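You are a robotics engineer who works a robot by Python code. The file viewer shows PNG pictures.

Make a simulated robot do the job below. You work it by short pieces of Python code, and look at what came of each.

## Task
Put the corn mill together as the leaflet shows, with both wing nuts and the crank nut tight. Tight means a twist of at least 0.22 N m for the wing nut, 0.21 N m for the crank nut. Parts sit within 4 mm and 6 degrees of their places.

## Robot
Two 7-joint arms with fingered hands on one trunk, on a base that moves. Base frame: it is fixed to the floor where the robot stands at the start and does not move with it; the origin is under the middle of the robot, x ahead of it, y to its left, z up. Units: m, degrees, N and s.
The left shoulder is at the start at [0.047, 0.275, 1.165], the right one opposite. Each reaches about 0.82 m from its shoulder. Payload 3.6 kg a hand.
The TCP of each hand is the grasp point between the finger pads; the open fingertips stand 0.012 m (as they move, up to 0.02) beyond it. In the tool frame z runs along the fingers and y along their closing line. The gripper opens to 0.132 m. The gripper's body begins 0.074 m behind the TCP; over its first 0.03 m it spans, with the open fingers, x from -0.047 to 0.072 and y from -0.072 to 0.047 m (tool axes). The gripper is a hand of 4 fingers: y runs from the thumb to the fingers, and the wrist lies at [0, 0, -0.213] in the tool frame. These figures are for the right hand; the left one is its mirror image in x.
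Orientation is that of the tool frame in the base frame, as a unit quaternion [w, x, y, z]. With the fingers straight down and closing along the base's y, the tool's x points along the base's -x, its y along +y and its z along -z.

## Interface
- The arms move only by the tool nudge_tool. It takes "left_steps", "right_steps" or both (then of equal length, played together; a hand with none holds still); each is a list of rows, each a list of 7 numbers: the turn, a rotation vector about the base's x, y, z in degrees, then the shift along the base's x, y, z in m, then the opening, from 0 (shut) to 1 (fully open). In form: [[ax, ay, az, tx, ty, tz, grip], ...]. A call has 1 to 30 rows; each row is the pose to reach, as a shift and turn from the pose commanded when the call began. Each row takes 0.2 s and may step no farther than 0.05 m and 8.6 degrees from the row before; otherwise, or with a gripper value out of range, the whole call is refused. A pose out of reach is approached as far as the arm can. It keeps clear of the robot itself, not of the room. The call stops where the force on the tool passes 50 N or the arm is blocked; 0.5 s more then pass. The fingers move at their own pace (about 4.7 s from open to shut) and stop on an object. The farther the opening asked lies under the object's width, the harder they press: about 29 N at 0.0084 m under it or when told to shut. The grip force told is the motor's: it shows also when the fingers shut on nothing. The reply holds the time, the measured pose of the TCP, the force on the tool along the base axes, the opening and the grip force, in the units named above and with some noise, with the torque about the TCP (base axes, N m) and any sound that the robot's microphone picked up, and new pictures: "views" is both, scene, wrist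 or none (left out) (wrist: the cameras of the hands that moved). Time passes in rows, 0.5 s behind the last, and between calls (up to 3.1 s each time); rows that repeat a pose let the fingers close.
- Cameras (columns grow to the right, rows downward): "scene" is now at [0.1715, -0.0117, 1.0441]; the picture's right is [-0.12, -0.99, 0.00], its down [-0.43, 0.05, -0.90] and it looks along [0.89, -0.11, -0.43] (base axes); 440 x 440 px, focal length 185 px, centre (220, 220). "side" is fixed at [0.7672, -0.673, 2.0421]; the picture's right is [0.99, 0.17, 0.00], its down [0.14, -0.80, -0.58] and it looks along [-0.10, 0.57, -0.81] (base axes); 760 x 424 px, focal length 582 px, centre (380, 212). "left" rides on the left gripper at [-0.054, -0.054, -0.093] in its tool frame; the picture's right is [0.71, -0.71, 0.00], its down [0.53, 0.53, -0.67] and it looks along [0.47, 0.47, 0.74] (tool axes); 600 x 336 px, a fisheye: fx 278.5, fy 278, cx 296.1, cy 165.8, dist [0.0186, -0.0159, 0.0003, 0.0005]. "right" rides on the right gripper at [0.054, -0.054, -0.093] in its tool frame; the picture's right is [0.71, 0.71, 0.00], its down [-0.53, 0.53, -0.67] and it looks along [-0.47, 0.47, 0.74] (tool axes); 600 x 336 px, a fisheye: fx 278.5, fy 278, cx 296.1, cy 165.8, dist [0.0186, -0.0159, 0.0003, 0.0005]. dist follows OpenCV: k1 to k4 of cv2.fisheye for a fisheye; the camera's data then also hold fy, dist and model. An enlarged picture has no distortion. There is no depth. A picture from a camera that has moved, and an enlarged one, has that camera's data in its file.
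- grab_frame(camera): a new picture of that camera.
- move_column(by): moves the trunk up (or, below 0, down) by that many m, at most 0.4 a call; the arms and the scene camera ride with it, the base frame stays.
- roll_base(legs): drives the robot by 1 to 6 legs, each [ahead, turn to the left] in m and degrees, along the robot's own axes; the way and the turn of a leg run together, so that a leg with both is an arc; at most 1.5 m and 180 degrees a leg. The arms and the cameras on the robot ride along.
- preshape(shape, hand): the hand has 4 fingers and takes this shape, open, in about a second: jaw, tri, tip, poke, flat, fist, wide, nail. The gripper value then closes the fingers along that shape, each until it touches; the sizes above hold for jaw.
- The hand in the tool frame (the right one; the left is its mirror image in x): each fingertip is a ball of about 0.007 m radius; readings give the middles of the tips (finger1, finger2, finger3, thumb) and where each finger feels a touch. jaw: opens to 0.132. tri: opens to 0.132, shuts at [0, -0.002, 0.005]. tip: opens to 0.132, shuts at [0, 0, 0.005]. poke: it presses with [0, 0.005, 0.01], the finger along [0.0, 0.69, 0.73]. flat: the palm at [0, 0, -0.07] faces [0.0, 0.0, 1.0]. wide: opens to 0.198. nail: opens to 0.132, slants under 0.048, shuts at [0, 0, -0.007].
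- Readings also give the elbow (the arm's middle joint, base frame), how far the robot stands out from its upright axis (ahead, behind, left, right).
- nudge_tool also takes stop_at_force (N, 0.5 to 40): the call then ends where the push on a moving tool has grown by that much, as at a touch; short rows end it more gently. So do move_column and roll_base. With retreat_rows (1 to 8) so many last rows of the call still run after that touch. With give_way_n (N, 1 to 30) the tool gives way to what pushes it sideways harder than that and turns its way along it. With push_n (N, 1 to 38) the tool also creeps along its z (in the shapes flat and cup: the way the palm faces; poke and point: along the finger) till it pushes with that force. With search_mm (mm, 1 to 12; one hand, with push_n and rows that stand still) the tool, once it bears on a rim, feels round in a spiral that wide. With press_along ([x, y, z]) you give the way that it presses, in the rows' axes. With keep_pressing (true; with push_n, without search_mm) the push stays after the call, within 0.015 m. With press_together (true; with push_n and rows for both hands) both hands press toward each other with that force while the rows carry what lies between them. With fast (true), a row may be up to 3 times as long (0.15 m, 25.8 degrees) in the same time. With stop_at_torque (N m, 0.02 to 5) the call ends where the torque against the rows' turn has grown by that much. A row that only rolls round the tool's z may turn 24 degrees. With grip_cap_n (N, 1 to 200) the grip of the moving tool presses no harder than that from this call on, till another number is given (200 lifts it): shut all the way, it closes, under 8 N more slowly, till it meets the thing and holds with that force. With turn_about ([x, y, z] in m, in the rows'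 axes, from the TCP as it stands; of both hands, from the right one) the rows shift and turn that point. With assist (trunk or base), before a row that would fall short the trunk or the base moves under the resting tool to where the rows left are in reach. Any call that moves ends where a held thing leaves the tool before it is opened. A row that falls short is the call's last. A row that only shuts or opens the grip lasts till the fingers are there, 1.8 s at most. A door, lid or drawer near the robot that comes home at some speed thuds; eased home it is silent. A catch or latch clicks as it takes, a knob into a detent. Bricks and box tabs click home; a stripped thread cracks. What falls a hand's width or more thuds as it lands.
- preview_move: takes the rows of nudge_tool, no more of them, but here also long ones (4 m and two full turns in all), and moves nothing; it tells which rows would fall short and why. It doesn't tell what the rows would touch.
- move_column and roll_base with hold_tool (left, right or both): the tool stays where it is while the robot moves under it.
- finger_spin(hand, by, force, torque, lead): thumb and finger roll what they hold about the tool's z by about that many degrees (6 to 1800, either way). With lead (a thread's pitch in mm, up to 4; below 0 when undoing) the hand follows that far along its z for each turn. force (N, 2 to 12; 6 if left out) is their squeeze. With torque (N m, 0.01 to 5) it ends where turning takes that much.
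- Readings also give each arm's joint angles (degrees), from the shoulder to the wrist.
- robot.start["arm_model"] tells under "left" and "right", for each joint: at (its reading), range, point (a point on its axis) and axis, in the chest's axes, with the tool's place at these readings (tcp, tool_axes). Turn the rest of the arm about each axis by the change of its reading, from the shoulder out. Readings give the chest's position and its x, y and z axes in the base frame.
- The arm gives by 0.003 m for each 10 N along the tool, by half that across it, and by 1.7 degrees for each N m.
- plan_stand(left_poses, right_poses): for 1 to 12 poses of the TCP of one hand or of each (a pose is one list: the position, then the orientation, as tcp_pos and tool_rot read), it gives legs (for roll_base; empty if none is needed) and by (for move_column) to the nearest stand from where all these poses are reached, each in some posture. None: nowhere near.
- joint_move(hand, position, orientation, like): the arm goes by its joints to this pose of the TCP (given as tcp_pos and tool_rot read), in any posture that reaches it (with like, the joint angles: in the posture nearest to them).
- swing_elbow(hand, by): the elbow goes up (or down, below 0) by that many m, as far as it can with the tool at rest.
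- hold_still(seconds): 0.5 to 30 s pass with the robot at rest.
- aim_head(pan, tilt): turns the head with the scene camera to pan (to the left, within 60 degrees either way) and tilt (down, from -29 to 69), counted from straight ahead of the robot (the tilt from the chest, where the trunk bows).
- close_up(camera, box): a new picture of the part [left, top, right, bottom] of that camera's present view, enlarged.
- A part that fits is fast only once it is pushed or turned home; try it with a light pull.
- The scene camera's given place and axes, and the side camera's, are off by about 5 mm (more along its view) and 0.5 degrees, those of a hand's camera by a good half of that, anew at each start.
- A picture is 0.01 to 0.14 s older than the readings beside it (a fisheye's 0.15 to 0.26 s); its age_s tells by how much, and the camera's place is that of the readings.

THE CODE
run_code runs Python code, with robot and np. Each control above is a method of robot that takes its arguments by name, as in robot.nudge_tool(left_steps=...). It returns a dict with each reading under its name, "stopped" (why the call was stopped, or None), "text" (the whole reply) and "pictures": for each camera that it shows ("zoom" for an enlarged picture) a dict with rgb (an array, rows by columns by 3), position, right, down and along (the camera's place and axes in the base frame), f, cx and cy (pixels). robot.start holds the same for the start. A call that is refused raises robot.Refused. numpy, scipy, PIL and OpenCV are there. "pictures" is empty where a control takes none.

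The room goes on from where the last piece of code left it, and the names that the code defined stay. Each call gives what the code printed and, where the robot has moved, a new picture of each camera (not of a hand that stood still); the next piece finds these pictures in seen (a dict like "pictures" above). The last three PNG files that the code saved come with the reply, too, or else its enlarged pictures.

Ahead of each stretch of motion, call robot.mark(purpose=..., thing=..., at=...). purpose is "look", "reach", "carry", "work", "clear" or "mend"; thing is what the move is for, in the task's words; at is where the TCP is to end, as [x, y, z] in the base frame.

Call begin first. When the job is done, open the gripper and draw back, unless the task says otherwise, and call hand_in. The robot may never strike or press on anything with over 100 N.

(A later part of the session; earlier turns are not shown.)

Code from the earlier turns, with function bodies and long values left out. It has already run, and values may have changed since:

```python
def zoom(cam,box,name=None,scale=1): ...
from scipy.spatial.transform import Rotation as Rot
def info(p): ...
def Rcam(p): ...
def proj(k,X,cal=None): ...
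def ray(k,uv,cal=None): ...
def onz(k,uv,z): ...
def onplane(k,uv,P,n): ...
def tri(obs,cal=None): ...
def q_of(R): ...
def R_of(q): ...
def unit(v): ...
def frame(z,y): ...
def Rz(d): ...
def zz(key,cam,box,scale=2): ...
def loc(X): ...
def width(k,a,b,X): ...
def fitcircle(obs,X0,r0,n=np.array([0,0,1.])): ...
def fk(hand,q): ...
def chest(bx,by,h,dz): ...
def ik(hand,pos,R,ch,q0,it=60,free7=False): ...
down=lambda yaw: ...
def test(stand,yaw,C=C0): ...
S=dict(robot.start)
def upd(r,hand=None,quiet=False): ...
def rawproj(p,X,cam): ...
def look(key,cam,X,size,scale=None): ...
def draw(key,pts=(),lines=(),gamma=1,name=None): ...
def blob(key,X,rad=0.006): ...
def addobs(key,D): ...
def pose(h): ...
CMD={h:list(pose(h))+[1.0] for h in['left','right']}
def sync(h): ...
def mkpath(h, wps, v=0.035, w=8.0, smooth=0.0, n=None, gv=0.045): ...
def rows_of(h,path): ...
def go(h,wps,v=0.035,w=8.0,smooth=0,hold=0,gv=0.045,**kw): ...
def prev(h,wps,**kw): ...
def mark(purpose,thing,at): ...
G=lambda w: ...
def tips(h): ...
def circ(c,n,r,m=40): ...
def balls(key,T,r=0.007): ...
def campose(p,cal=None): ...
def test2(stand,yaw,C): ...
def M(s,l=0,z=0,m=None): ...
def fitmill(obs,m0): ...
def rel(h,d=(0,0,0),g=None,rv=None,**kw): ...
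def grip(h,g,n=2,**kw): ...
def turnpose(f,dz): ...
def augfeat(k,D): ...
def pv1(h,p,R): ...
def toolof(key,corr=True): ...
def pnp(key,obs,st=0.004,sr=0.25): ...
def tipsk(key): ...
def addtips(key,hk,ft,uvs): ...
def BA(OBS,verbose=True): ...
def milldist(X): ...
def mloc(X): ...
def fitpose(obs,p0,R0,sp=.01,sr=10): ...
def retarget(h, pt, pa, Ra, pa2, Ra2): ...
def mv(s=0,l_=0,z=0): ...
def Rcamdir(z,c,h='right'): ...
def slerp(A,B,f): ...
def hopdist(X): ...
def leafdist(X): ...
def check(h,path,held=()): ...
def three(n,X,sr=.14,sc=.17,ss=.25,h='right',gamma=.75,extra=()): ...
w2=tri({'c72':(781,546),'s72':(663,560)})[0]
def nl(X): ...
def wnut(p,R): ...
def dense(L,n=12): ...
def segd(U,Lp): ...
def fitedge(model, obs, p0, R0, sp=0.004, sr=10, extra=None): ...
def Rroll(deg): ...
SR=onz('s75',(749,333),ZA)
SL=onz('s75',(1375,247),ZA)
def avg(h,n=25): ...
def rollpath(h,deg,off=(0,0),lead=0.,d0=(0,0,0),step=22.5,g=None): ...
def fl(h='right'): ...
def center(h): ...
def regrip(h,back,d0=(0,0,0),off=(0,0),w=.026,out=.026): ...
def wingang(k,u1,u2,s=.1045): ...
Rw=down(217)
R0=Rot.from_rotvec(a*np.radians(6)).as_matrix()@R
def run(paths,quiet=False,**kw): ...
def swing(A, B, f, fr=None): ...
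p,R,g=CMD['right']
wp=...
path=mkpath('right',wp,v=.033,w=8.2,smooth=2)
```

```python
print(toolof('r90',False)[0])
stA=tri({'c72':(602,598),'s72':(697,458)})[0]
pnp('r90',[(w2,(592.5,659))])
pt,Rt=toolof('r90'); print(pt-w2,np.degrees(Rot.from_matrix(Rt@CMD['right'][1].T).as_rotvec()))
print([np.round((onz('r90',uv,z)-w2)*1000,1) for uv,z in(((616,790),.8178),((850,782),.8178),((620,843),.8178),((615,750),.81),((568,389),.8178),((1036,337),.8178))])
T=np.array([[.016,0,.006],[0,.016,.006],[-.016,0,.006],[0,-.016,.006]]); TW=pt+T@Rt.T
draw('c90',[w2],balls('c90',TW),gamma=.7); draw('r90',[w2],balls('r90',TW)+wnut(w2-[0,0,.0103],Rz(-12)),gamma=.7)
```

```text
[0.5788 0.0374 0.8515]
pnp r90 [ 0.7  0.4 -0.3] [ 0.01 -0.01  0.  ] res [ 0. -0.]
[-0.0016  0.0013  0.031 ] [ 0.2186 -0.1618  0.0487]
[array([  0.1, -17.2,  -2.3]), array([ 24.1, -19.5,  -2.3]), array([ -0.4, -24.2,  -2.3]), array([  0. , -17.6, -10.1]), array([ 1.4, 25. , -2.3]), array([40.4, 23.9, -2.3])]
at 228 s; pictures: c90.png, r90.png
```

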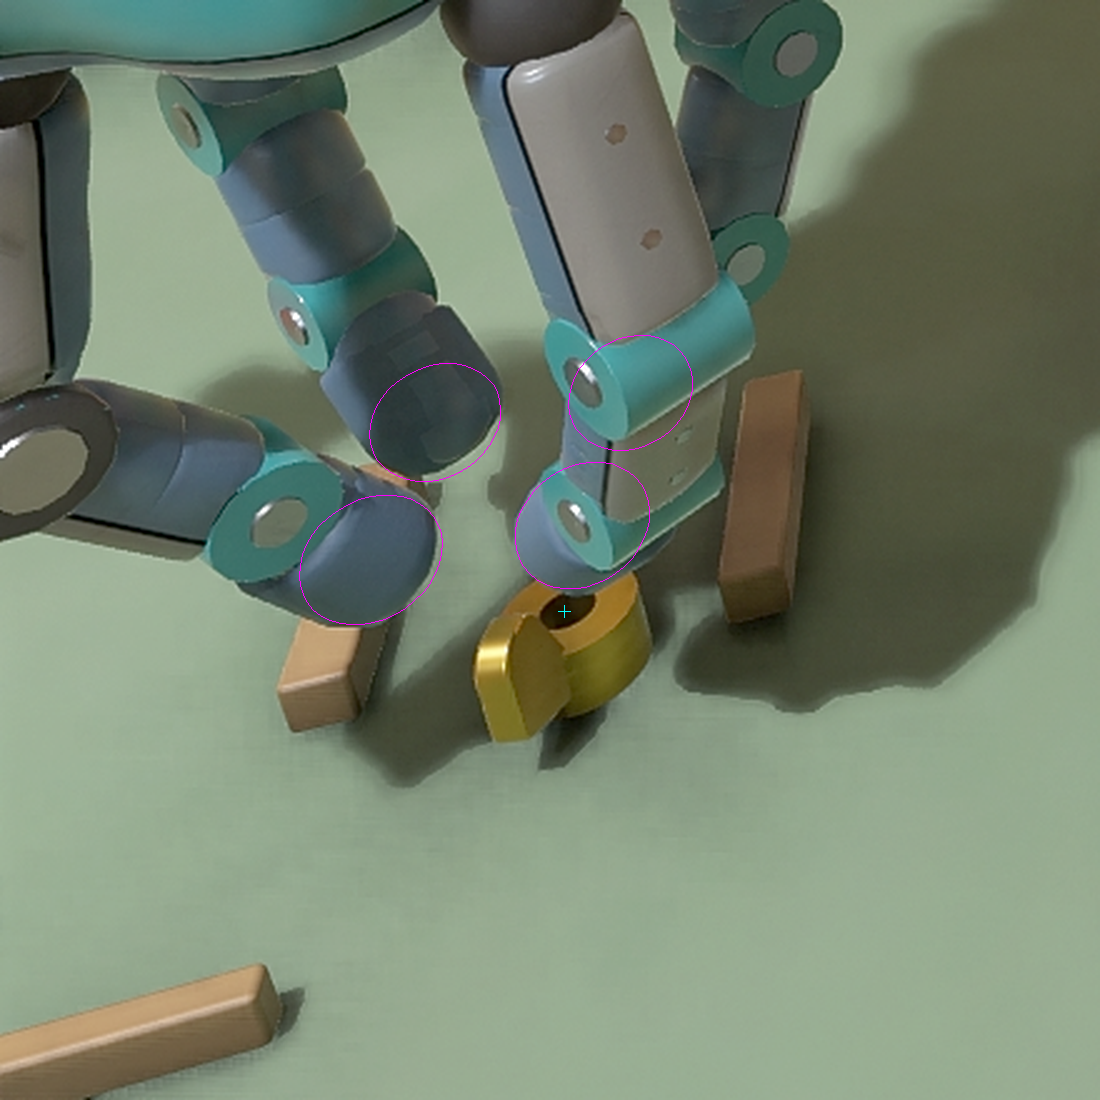

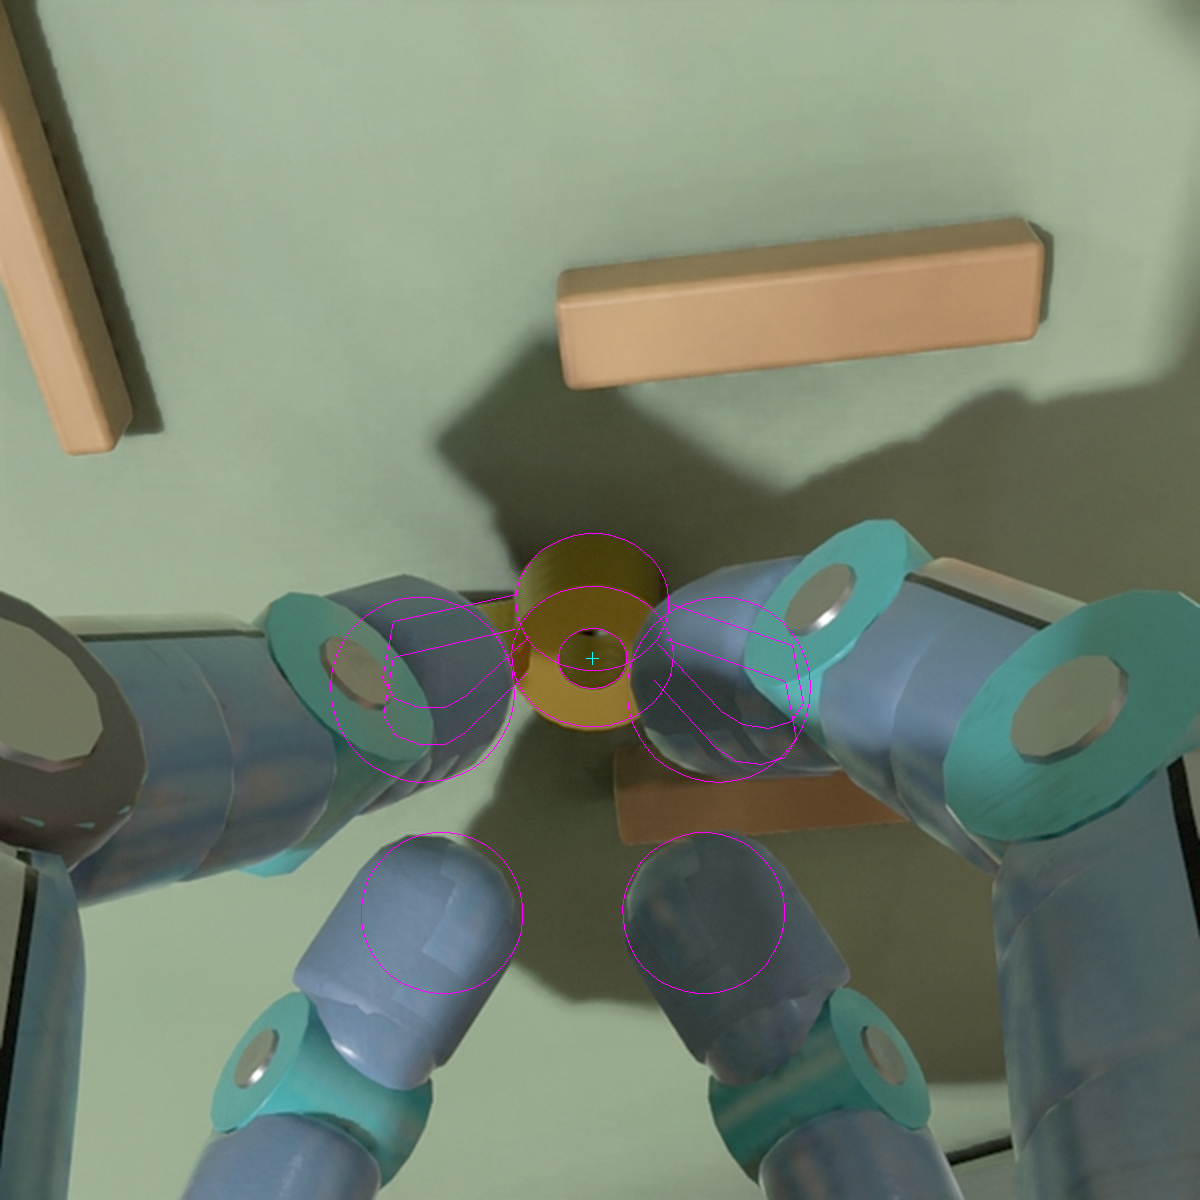

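```python
CMD['right'][0]=pt+[0,0,.0007]
c=np.array([w2[0]-.0007,w2[1]+.0008,0])
r=run({'right':[(c+[0,0,z],Rw,G(w)) for z,w in((.843,.019),(.833,.019),(.8278,.019),(.8262,.015),(.825,.015))]},stop_at_force=4)
print(S['right_fingertips'])
if not r['stopped']: r=grip('right',0,2)
look('r91','right',w2,.07); look('c91','scene',w2+[0,0,.01],.12)
draw('r91',gamma=.7); draw('c91',[w2],wnut(w2-[0,0,.0103],Rz(-12)),gamma=.7)
```

```text
right joints allow a turn about the tool's z of: [90.0, -130.0]
right pos [0.5822, 0.0351, 0.8266] rot [-0.002, 0.948, 0.318, 0.002] F [-0.3, 0.1, 2.3] T [0.01, 0.01, 0.03] w 0.0169 gf 5.7 q [110.2, 18.5, -121.9, 90.4, -64.2, 43.1, -40.0] elbow [0.5422, -0.1724, 1.2436] {'right_touch': [[0.0077, 0.0003, 0.006], [-0.0005, 0.0072, 0.0045], [-0.0083, -0.0014, 0.0056], [0.0009, -0.0086, 0.0066]], "right joints allow a turn about the tool's z of": [90.0, -130.0]}
[[0.0117, -0.0004, 0.0042], [-0.0006, 0.0122, 0.0041], [-0.0118, -0.0001, 0.0036], [-0.0005, -0.0145, 0.0039]]
right joints allow a turn about the tool's z of: [90.0, -130.0]
right pos [0.5814, 0.0351, 0.8285] rot [-0.002, 0.948, 0.318, 0.002] F [0.3, -1.5, 7.3] T [0.01, 0.04, -0.01] w 0.0168 gf 6.9 q [110.3, 18.6, -121.8, 90.4, -64.1, 43.3, -40.0] elbow [0.5424, -0.1737, 1.2434] {'right_mean force': [0.13, -0.11, 3.47], 'right_touch': [[0.0079, 0.0007, 0.0079], [0.0023, 0.0073, 0.0057], [-0.0077, -0.0015, 0.0074], [-0.0007, -0.009, 0.0054]], "right joints allow a turn about the tool's z of": [90.0, -130.0]}
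tips [[0.0102, 0.0004, 0.003], [0.0, 0.0116, 0.0043], [-0.0098, 0.0004, 0.0036], [0.0003, -0.0117, 0.0038]]
at 231 s; pictures: scene, right, side, r91.png, c91.png
```

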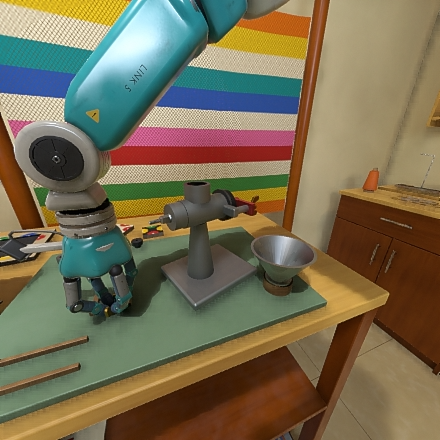

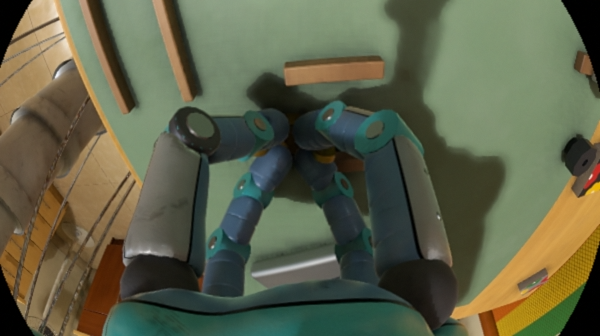

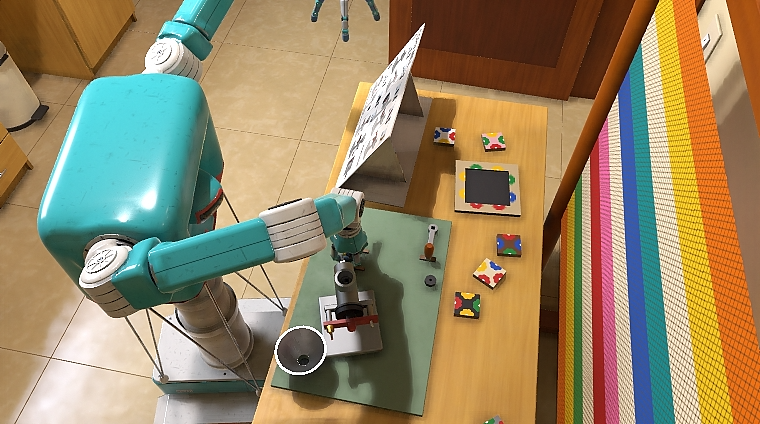

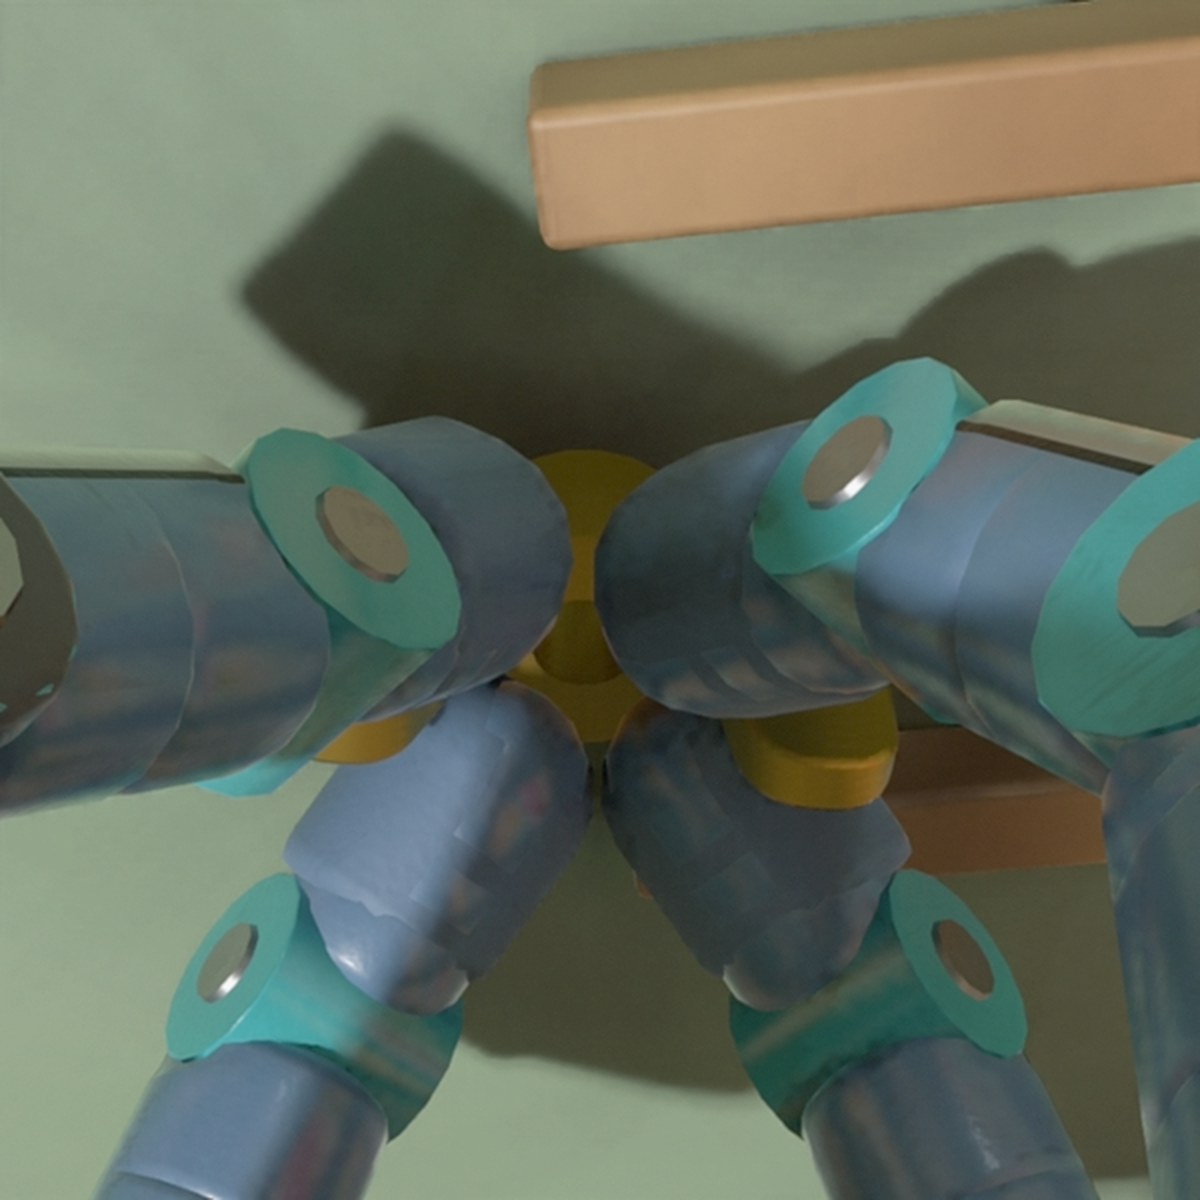

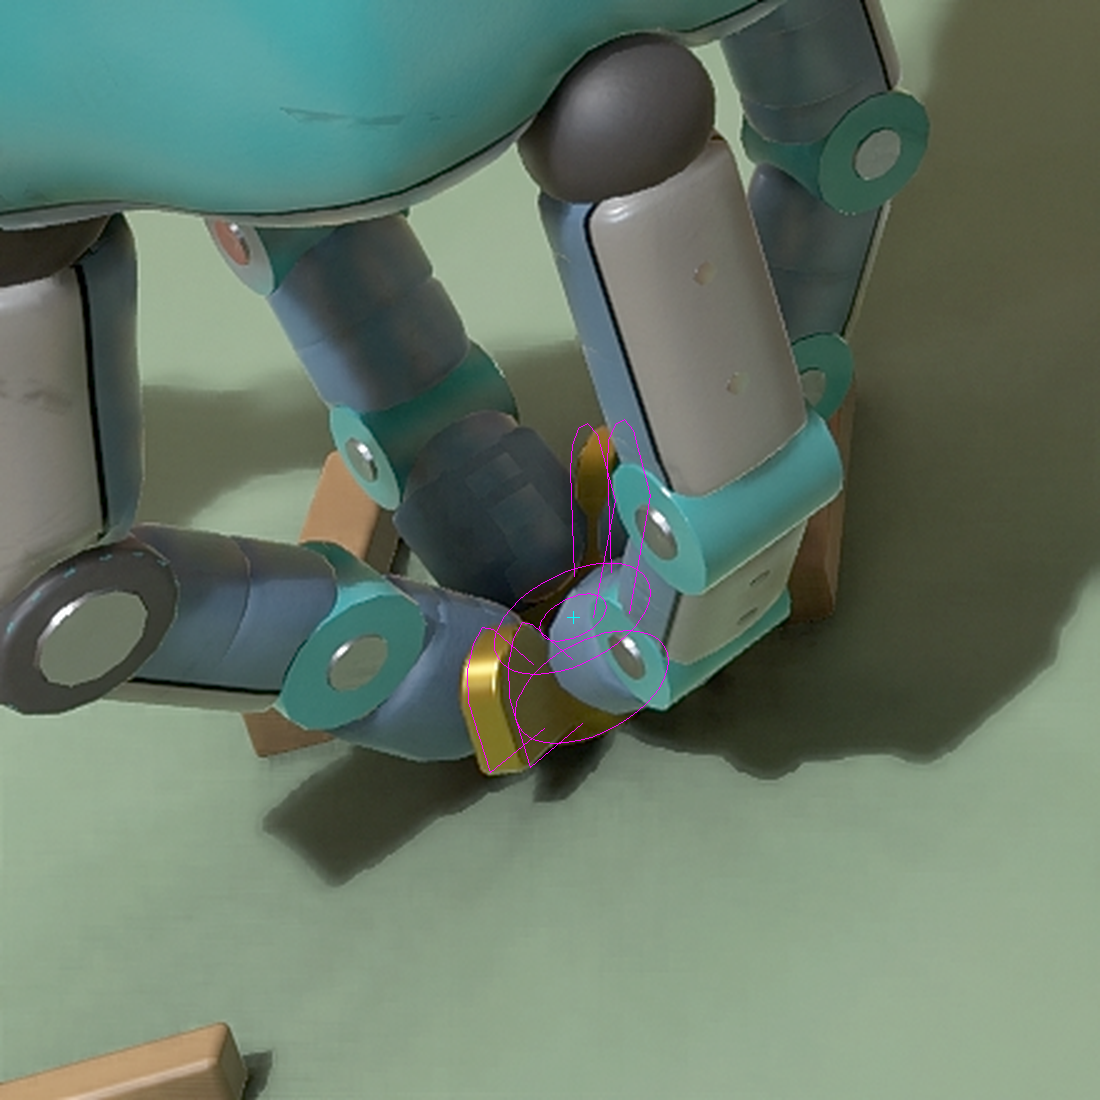

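```python
p,R,g=CMD['right']; d=np.array([-.002,.0036,0])
mark('mend','wing nut',p+d-[0,0,.003])
r=run({'right':[(p+d*.3+[0,0,.002],R,0.),(p+d+[0,0,.002],R,0.),(p+d+[0,0,.002],R,G(.0205))]}); print(S['right_fingertips'])
r=run({'right':[(p+d-[0,0,z],R,G(.0205)) for z in(.0005,.0018,.0028,.0038)]},stop_at_force=2.5)
print(S.get('right_touch'))
look('r92','right',w2,.07); look('c92','scene',w2+[0,0,.01],.12)
draw('r92',gamma=.7); draw('c92',[w2],wnut(w2+d-[0,0,.0103],Rz(-12)),gamma=.7)
```

```text
right joints allow a turn about the tool's z of: [90.0, -130.0]
right pos [0.5795, 0.0375, 0.8287] rot [-0.001, 0.948, 0.318, 0.001] F [0.6, -1.4, 1.7] T [0.0, 0.01, -0.01] w 0.02 gf 0.0 q [110.4, 18.1, -121.6, 90.3, -64.0, 43.5, -39.6] elbow [0.5407, -0.1694, 1.2414] {'right_touch': [[0.0075, 0.0013, 0.0067], [0.0022, 0.008, 0.0053], [-0.0083, -0.0011, 0.0067], None], "right joints allow a turn about the tool's z of": [90.0, -130.0]}
[[0.0121, 0.0002, 0.0029], [0.0004, 0.0125, 0.0028], [-0.0111, -0.0001, 0.0028], [0.0002, -0.0142, 0.0037]]
right joints allow a turn about the tool's z of: [90.0, -130.0] | stopped in row 3 (right hand): the force on the tool changed by as much as was asked; the commanded pose now lies on the row's line, as far along as the tool got
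right pos [0.579, 0.0402, 0.8285] rot [-0.002, 0.948, 0.318, 0.002] F [0.5, 0.4, 1.5] T [0.0, -0.02, -0.01] w 0.02 gf 0.0 q [110.3, 18.0, -121.5, 90.1, -64.1, 43.5, -39.6] elbow [0.5401, -0.1682, 1.2425] {'right_touch': [[0.0077, 0.0007, 0.0054], [0.0004, 0.0082, 0.0059], [-0.0085, -0.0012, 0.0059], None], "right joints allow a turn about the tool's z of": [90.0, -130.0]}
STOPPED: stopped in row 3 (right hand): the force on the tool changed by as much as was asked; the commanded pose now lies on the row's line, as far along as the tool got
[[0.0077, 0.0007, 0.0054], [0.0004, 0.0082, 0.0059], [-0.0085, -0.0012, 0.0059], None]
at 234 s; pictures: scene, right, side, r92.png, c92.png
```

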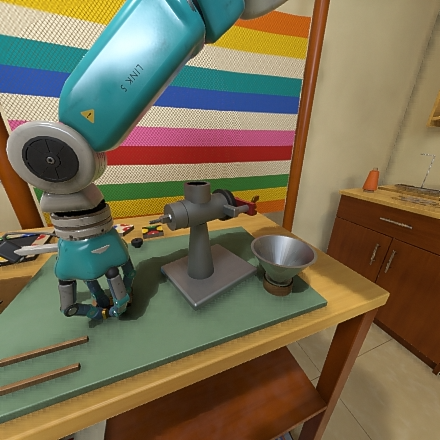

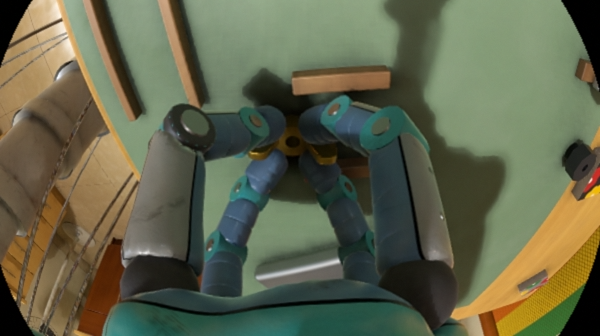

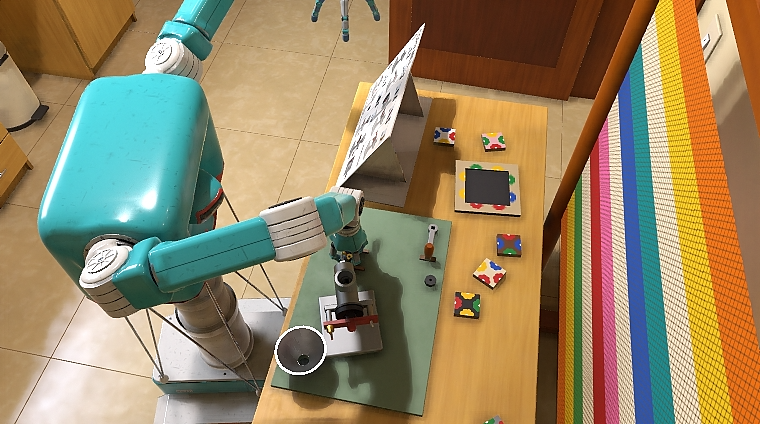

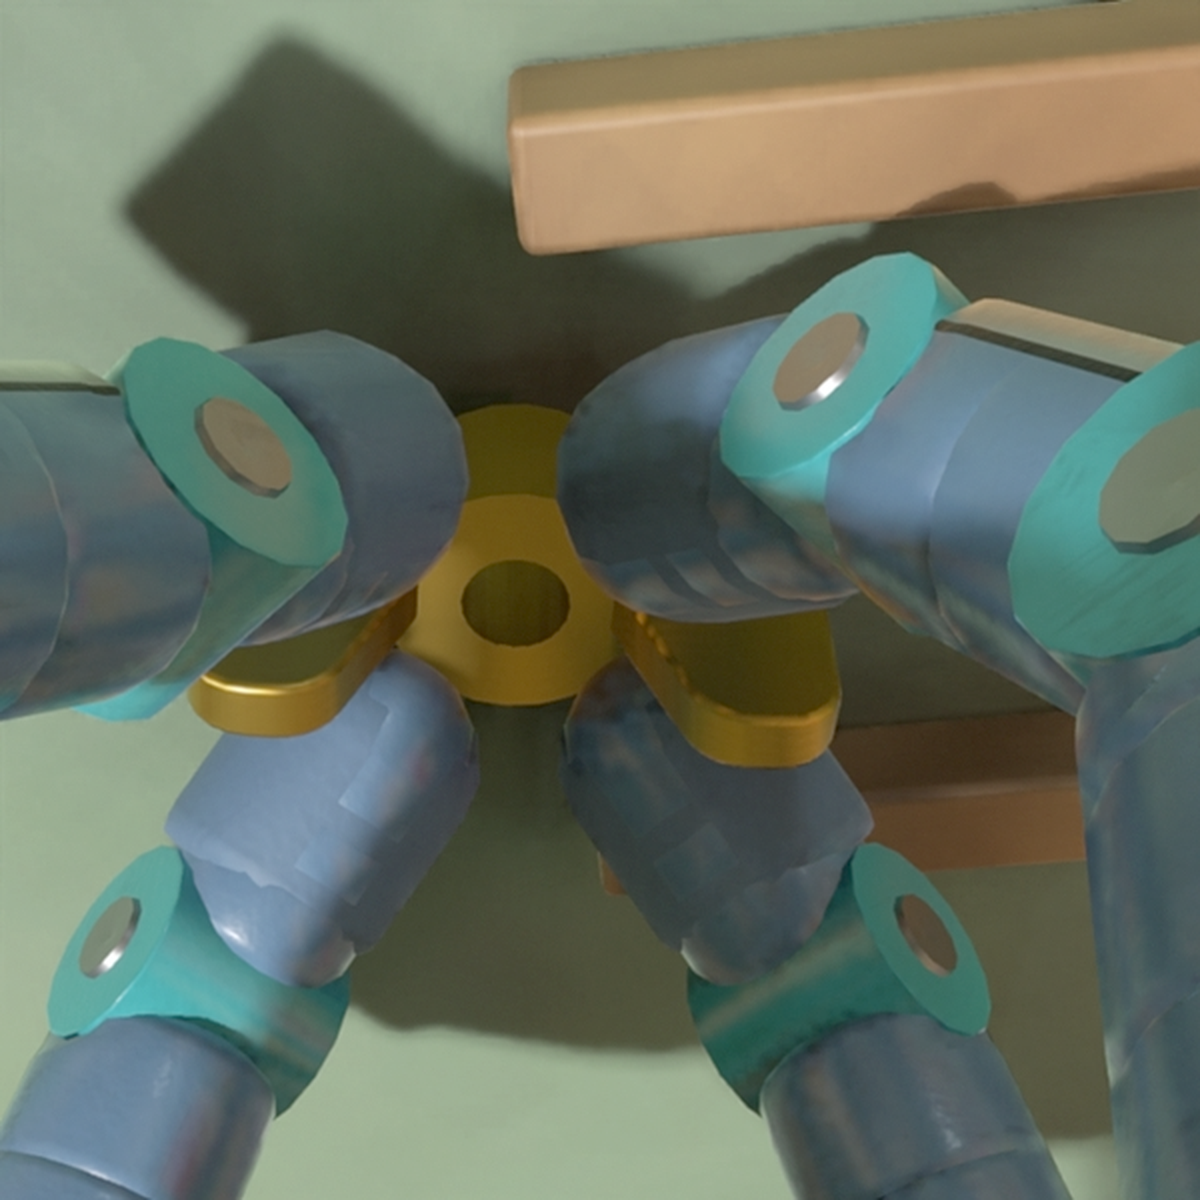

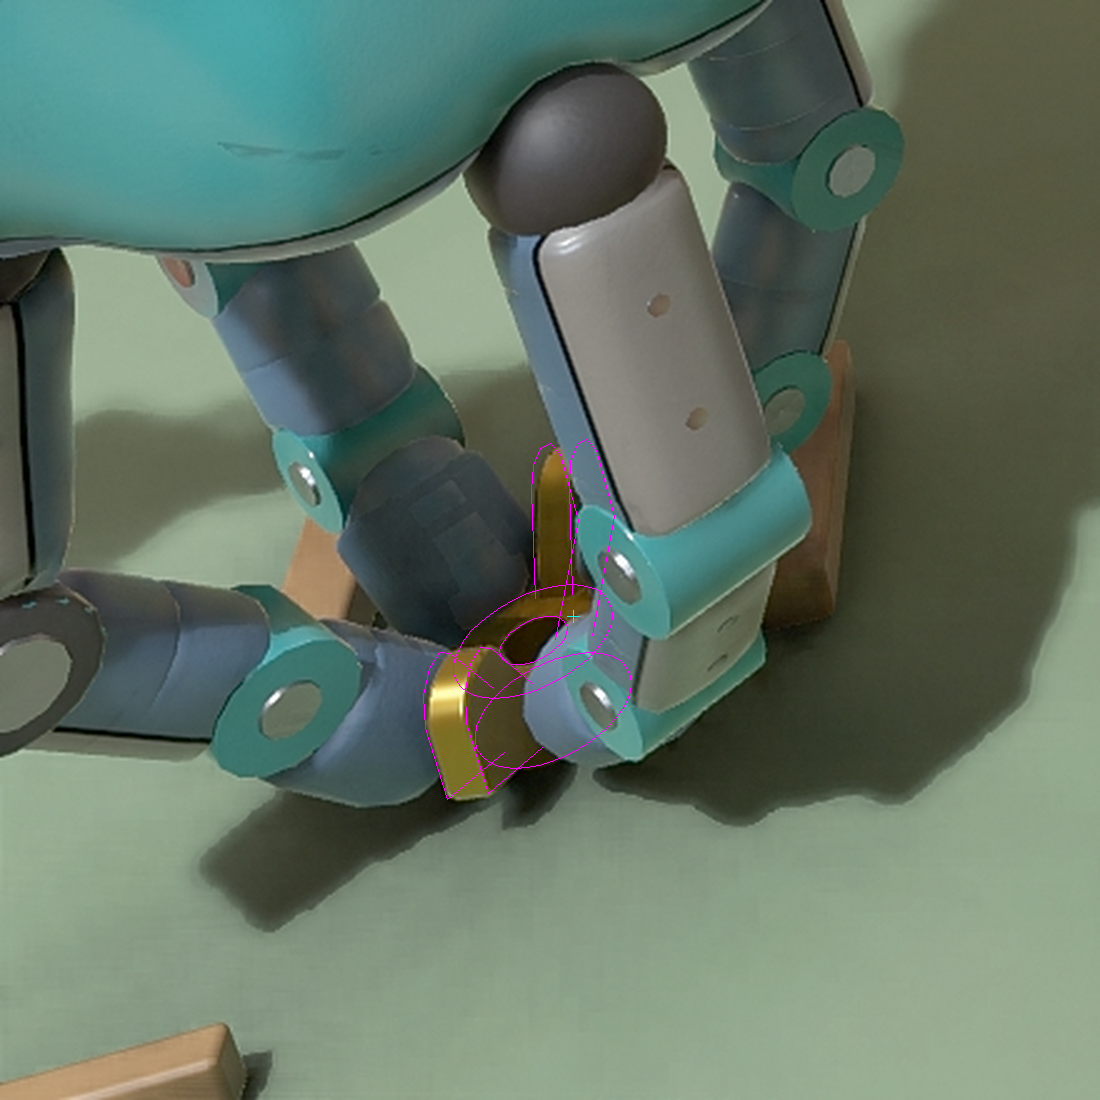

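```python
r=grip('right',G(.0245),1)
p,R,g=CMD['right']; R=Rw
r=run({'right':[(p-[0,0,z],R,g) for z in(.0012,.0022,.0031,.004)]},stop_at_force=2.5)
print(r.get('right_touch'),S['right_fingertips'])
look('r92','right',w2,.07); look('c92','scene',w2+[0,0,.01],.12)
draw('r92',gamma=.7); draw('c92',[w2],wnut(w2+d-[0,0,.0103],Rz(-12)),gamma=.7)
```

```text
right joints allow a turn about the tool's z of: [90.0, -130.0]
right pos [0.5789, 0.0386, 0.8289] rot [-0.001, 0.948, 0.318, 0.001] F [-0.5, 0.4, 0.0] T [-0.02, 0.03, 0.02] w 0.0238 gf 0.0 q [110.2, 18.0, -121.6, 90.2, -64.2, 43.4, -39.6] elbow [0.5416, -0.1691, 1.2421] {'right_mean force': [0.41, 0.25, 0.48], "right joints allow a turn about the tool's z of": [90.0, -130.0]}
tips [[0.0151, 0.0001, 0.0037], [0.0002, 0.016, 0.0034], [-0.0159, -0.0004, 0.0038], [0.0006, -0.0171, 0.0043]]
right joints allow a turn about the tool's z of: [90.0, -130.0] | stopped in row 4 (right hand): the force on the tool changed by as much as was asked; the commanded pose now lies on the row's line, as far along as the tool got
right pos [0.5783, 0.0388, 0.8269] rot [0.001, 0.948, 0.318, -0.002] F [-0.6, 2.3, 1.6] T [-0.01, -0.01, -0.01] w 0.0238 gf 0.2 q [110.0, 17.7, -121.4, 89.6, -63.8, 44.1, -40.0] elbow [0.5402, -0.1666, 1.2387] {'right_touch': [None, [-0.0034, 0.0246, 0.0069], None, None], "right joints allow a turn about the tool's z of": [90.0, -130.0]}
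STOPPED: stopped in row 4 (right hand): the force on the tool changed by as much as was asked; the commanded pose now lies on the row's line, as far along as the tool got
[None, [-0.0034, 0.0246, 0.0069], None, None] [[0.0176, -0.0001, 0.0055], [-0.0001, 0.0177, 0.0053], [-0.0183, 0.0002, 0.0048], [-0.0001, -0.018, 0.0048]]
at 236 s; pictures: scene, right, side, r92.png, c92.png
```

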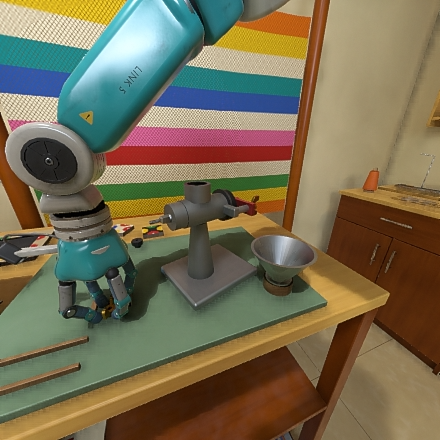

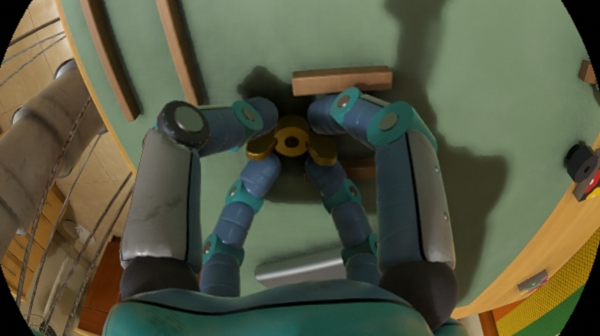

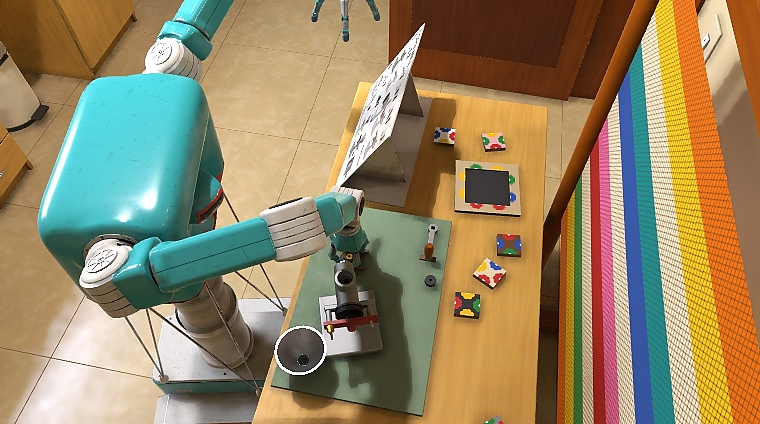

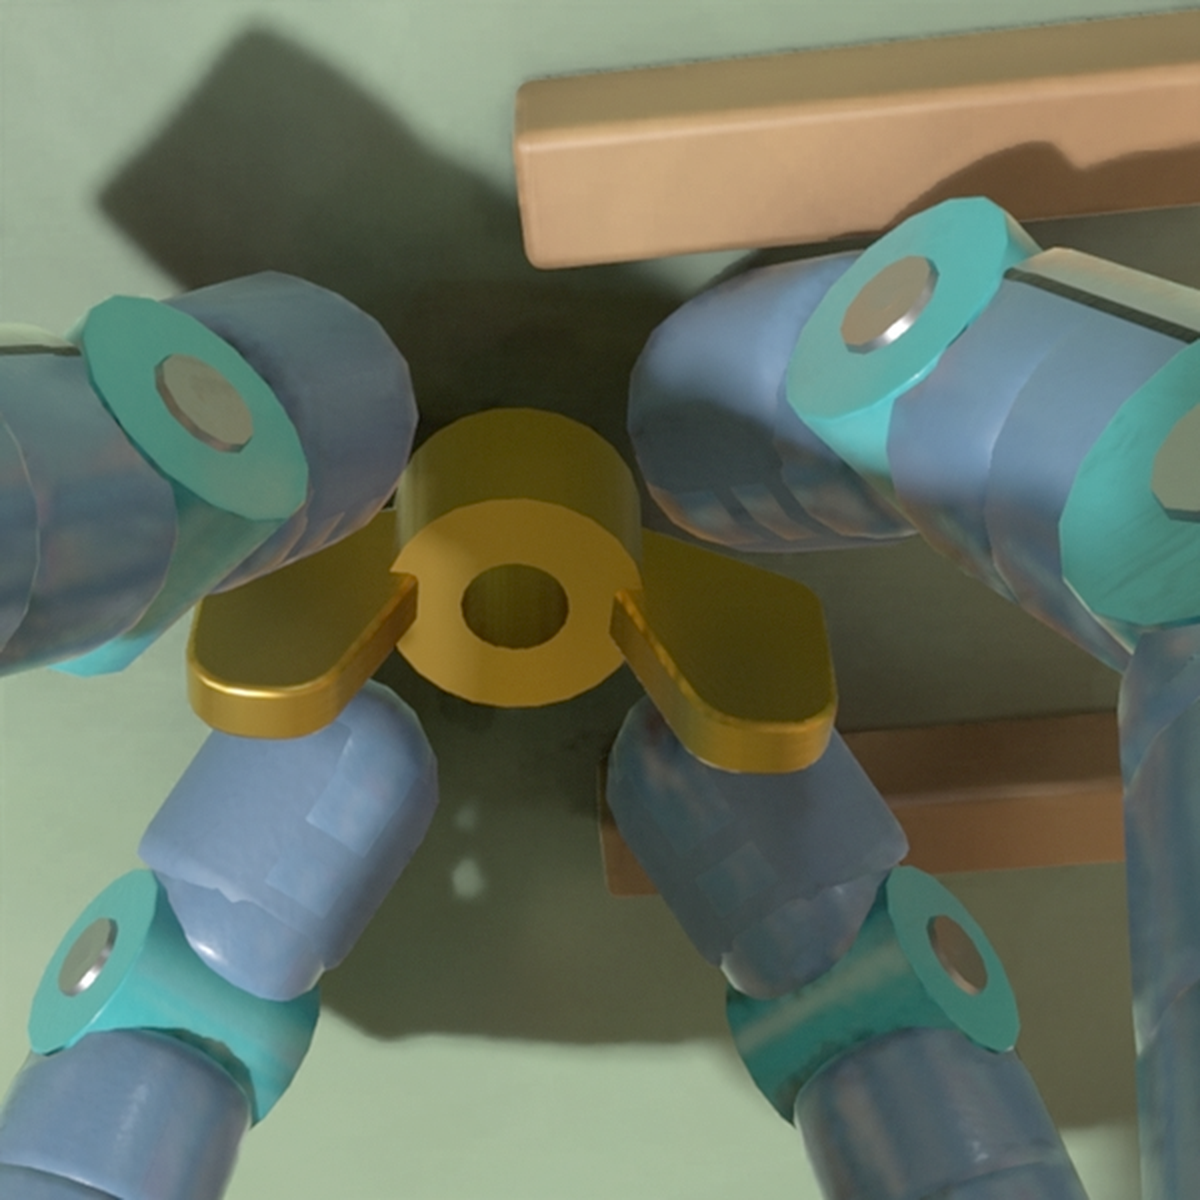

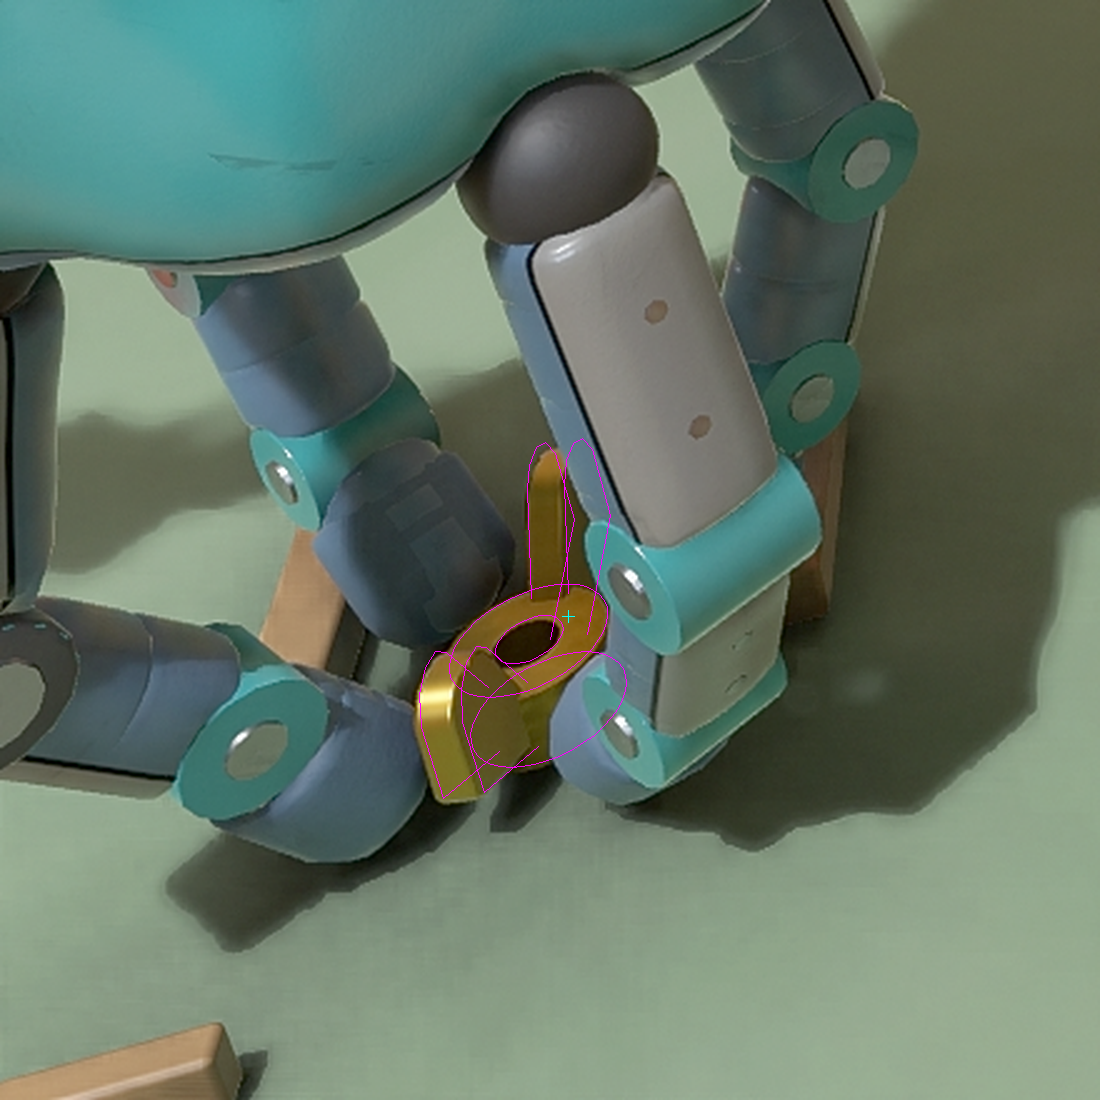

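```python
p,R,g=CMD['right']; R=Rw; p=p+[-.0003,.0005,0]
r=run({'right':[(p,R,G(.0205)),(p-[0,0,.0004],R,G(.0205))]},quiet=True)
r=run({'right':[(p-[0,0,z],R,G(.0205)) for z in(.0013,.0021,.0029,.0036)]},stop_at_force=2.5)
print(r.get('right_touch'),S['right_fingertips'])
t=[x for x in (r.get('right_touch') or []) if x]
if not r['stopped'] or not t or max(x[2] for x in t)>.011: r=grip('right',0,2)
look('r93','right',w2,.07); look('c93','scene',w2+[0,0,.01],.12)
draw('r93',gamma=.7); draw('c93',[w2],wnut(w2+d-[0,0,.0103],Rz(-12)),gamma=.7)
```

```text
right joints allow a turn about the tool's z of: [90.0, -130.0] | stopped in row 4 (right hand): the force on the tool changed by as much as was asked; the commanded pose now lies on the row's line, as far along as the tool got
right pos [0.5783, 0.0407, 0.8252] rot [0.001, 0.948, 0.318, -0.002] F [-0.4, 1.9, 1.1] T [0.02, -0.04, 0.03] w 0.0207 gf 0.0 q [109.7, 17.5, -121.4, 89.3, -63.9, 44.1, -40.0] elbow [0.5398, -0.1668, 1.2361] {'right_touch': [None, [-0.0028, 0.0252, 0.0048], None, [0.0016, -0.019, 0.0128]], "right joints allow a turn about the tool's z of": [90.0, -130.0]}
STOPPED: stopped in row 4 (right hand): the force on the tool changed by as much as was asked; the commanded pose now lies on the row's line, as far along as the tool got
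[None, [-0.0028, 0.0252, 0.0048], None, [0.0016, -0.019, 0.0128]] [[0.0167, 0.0, 0.0051], [-0.0002, 0.0161, 0.0045], [-0.0171, 0.0006, 0.0042], [-0.0001, -0.0172, 0.0063]]
right joints allow a turn about the tool's z of: [90.0, -130.0]
right pos [0.5785, 0.0404, 0.8251] rot [0.002, 0.948, 0.317, -0.002] F [0.9, 0.6, -0.6] T [0.03, 0.02, 0.0] w 0.012 gf 28.7 q [109.7, 17.5, -121.4, 89.2, -63.9, 44.1, -40.0] elbow [0.5398, -0.1668, 1.2361] {'right_mean force': [-0.14, 0.23, 0.99], 'right_touch': [[0.0075, 0.0009, 0.004], [-0.0002, 0.0086, 0.0046], [-0.0073, -0.0007, 0.0045], [0.0003, -0.0071, 0.0042]], "right joints allow a turn about the tool's z of": [90.0, -130.0]}
tips [[0.0111, -0.0002, 0.0041], [-0.0003, 0.0129, 0.0035], [-0.0111, 0.0004, 0.0037], [0.0002, -0.0104, 0.0042]]
at 239 s; pictures: scene, right, side, r93.png, c93.png
```

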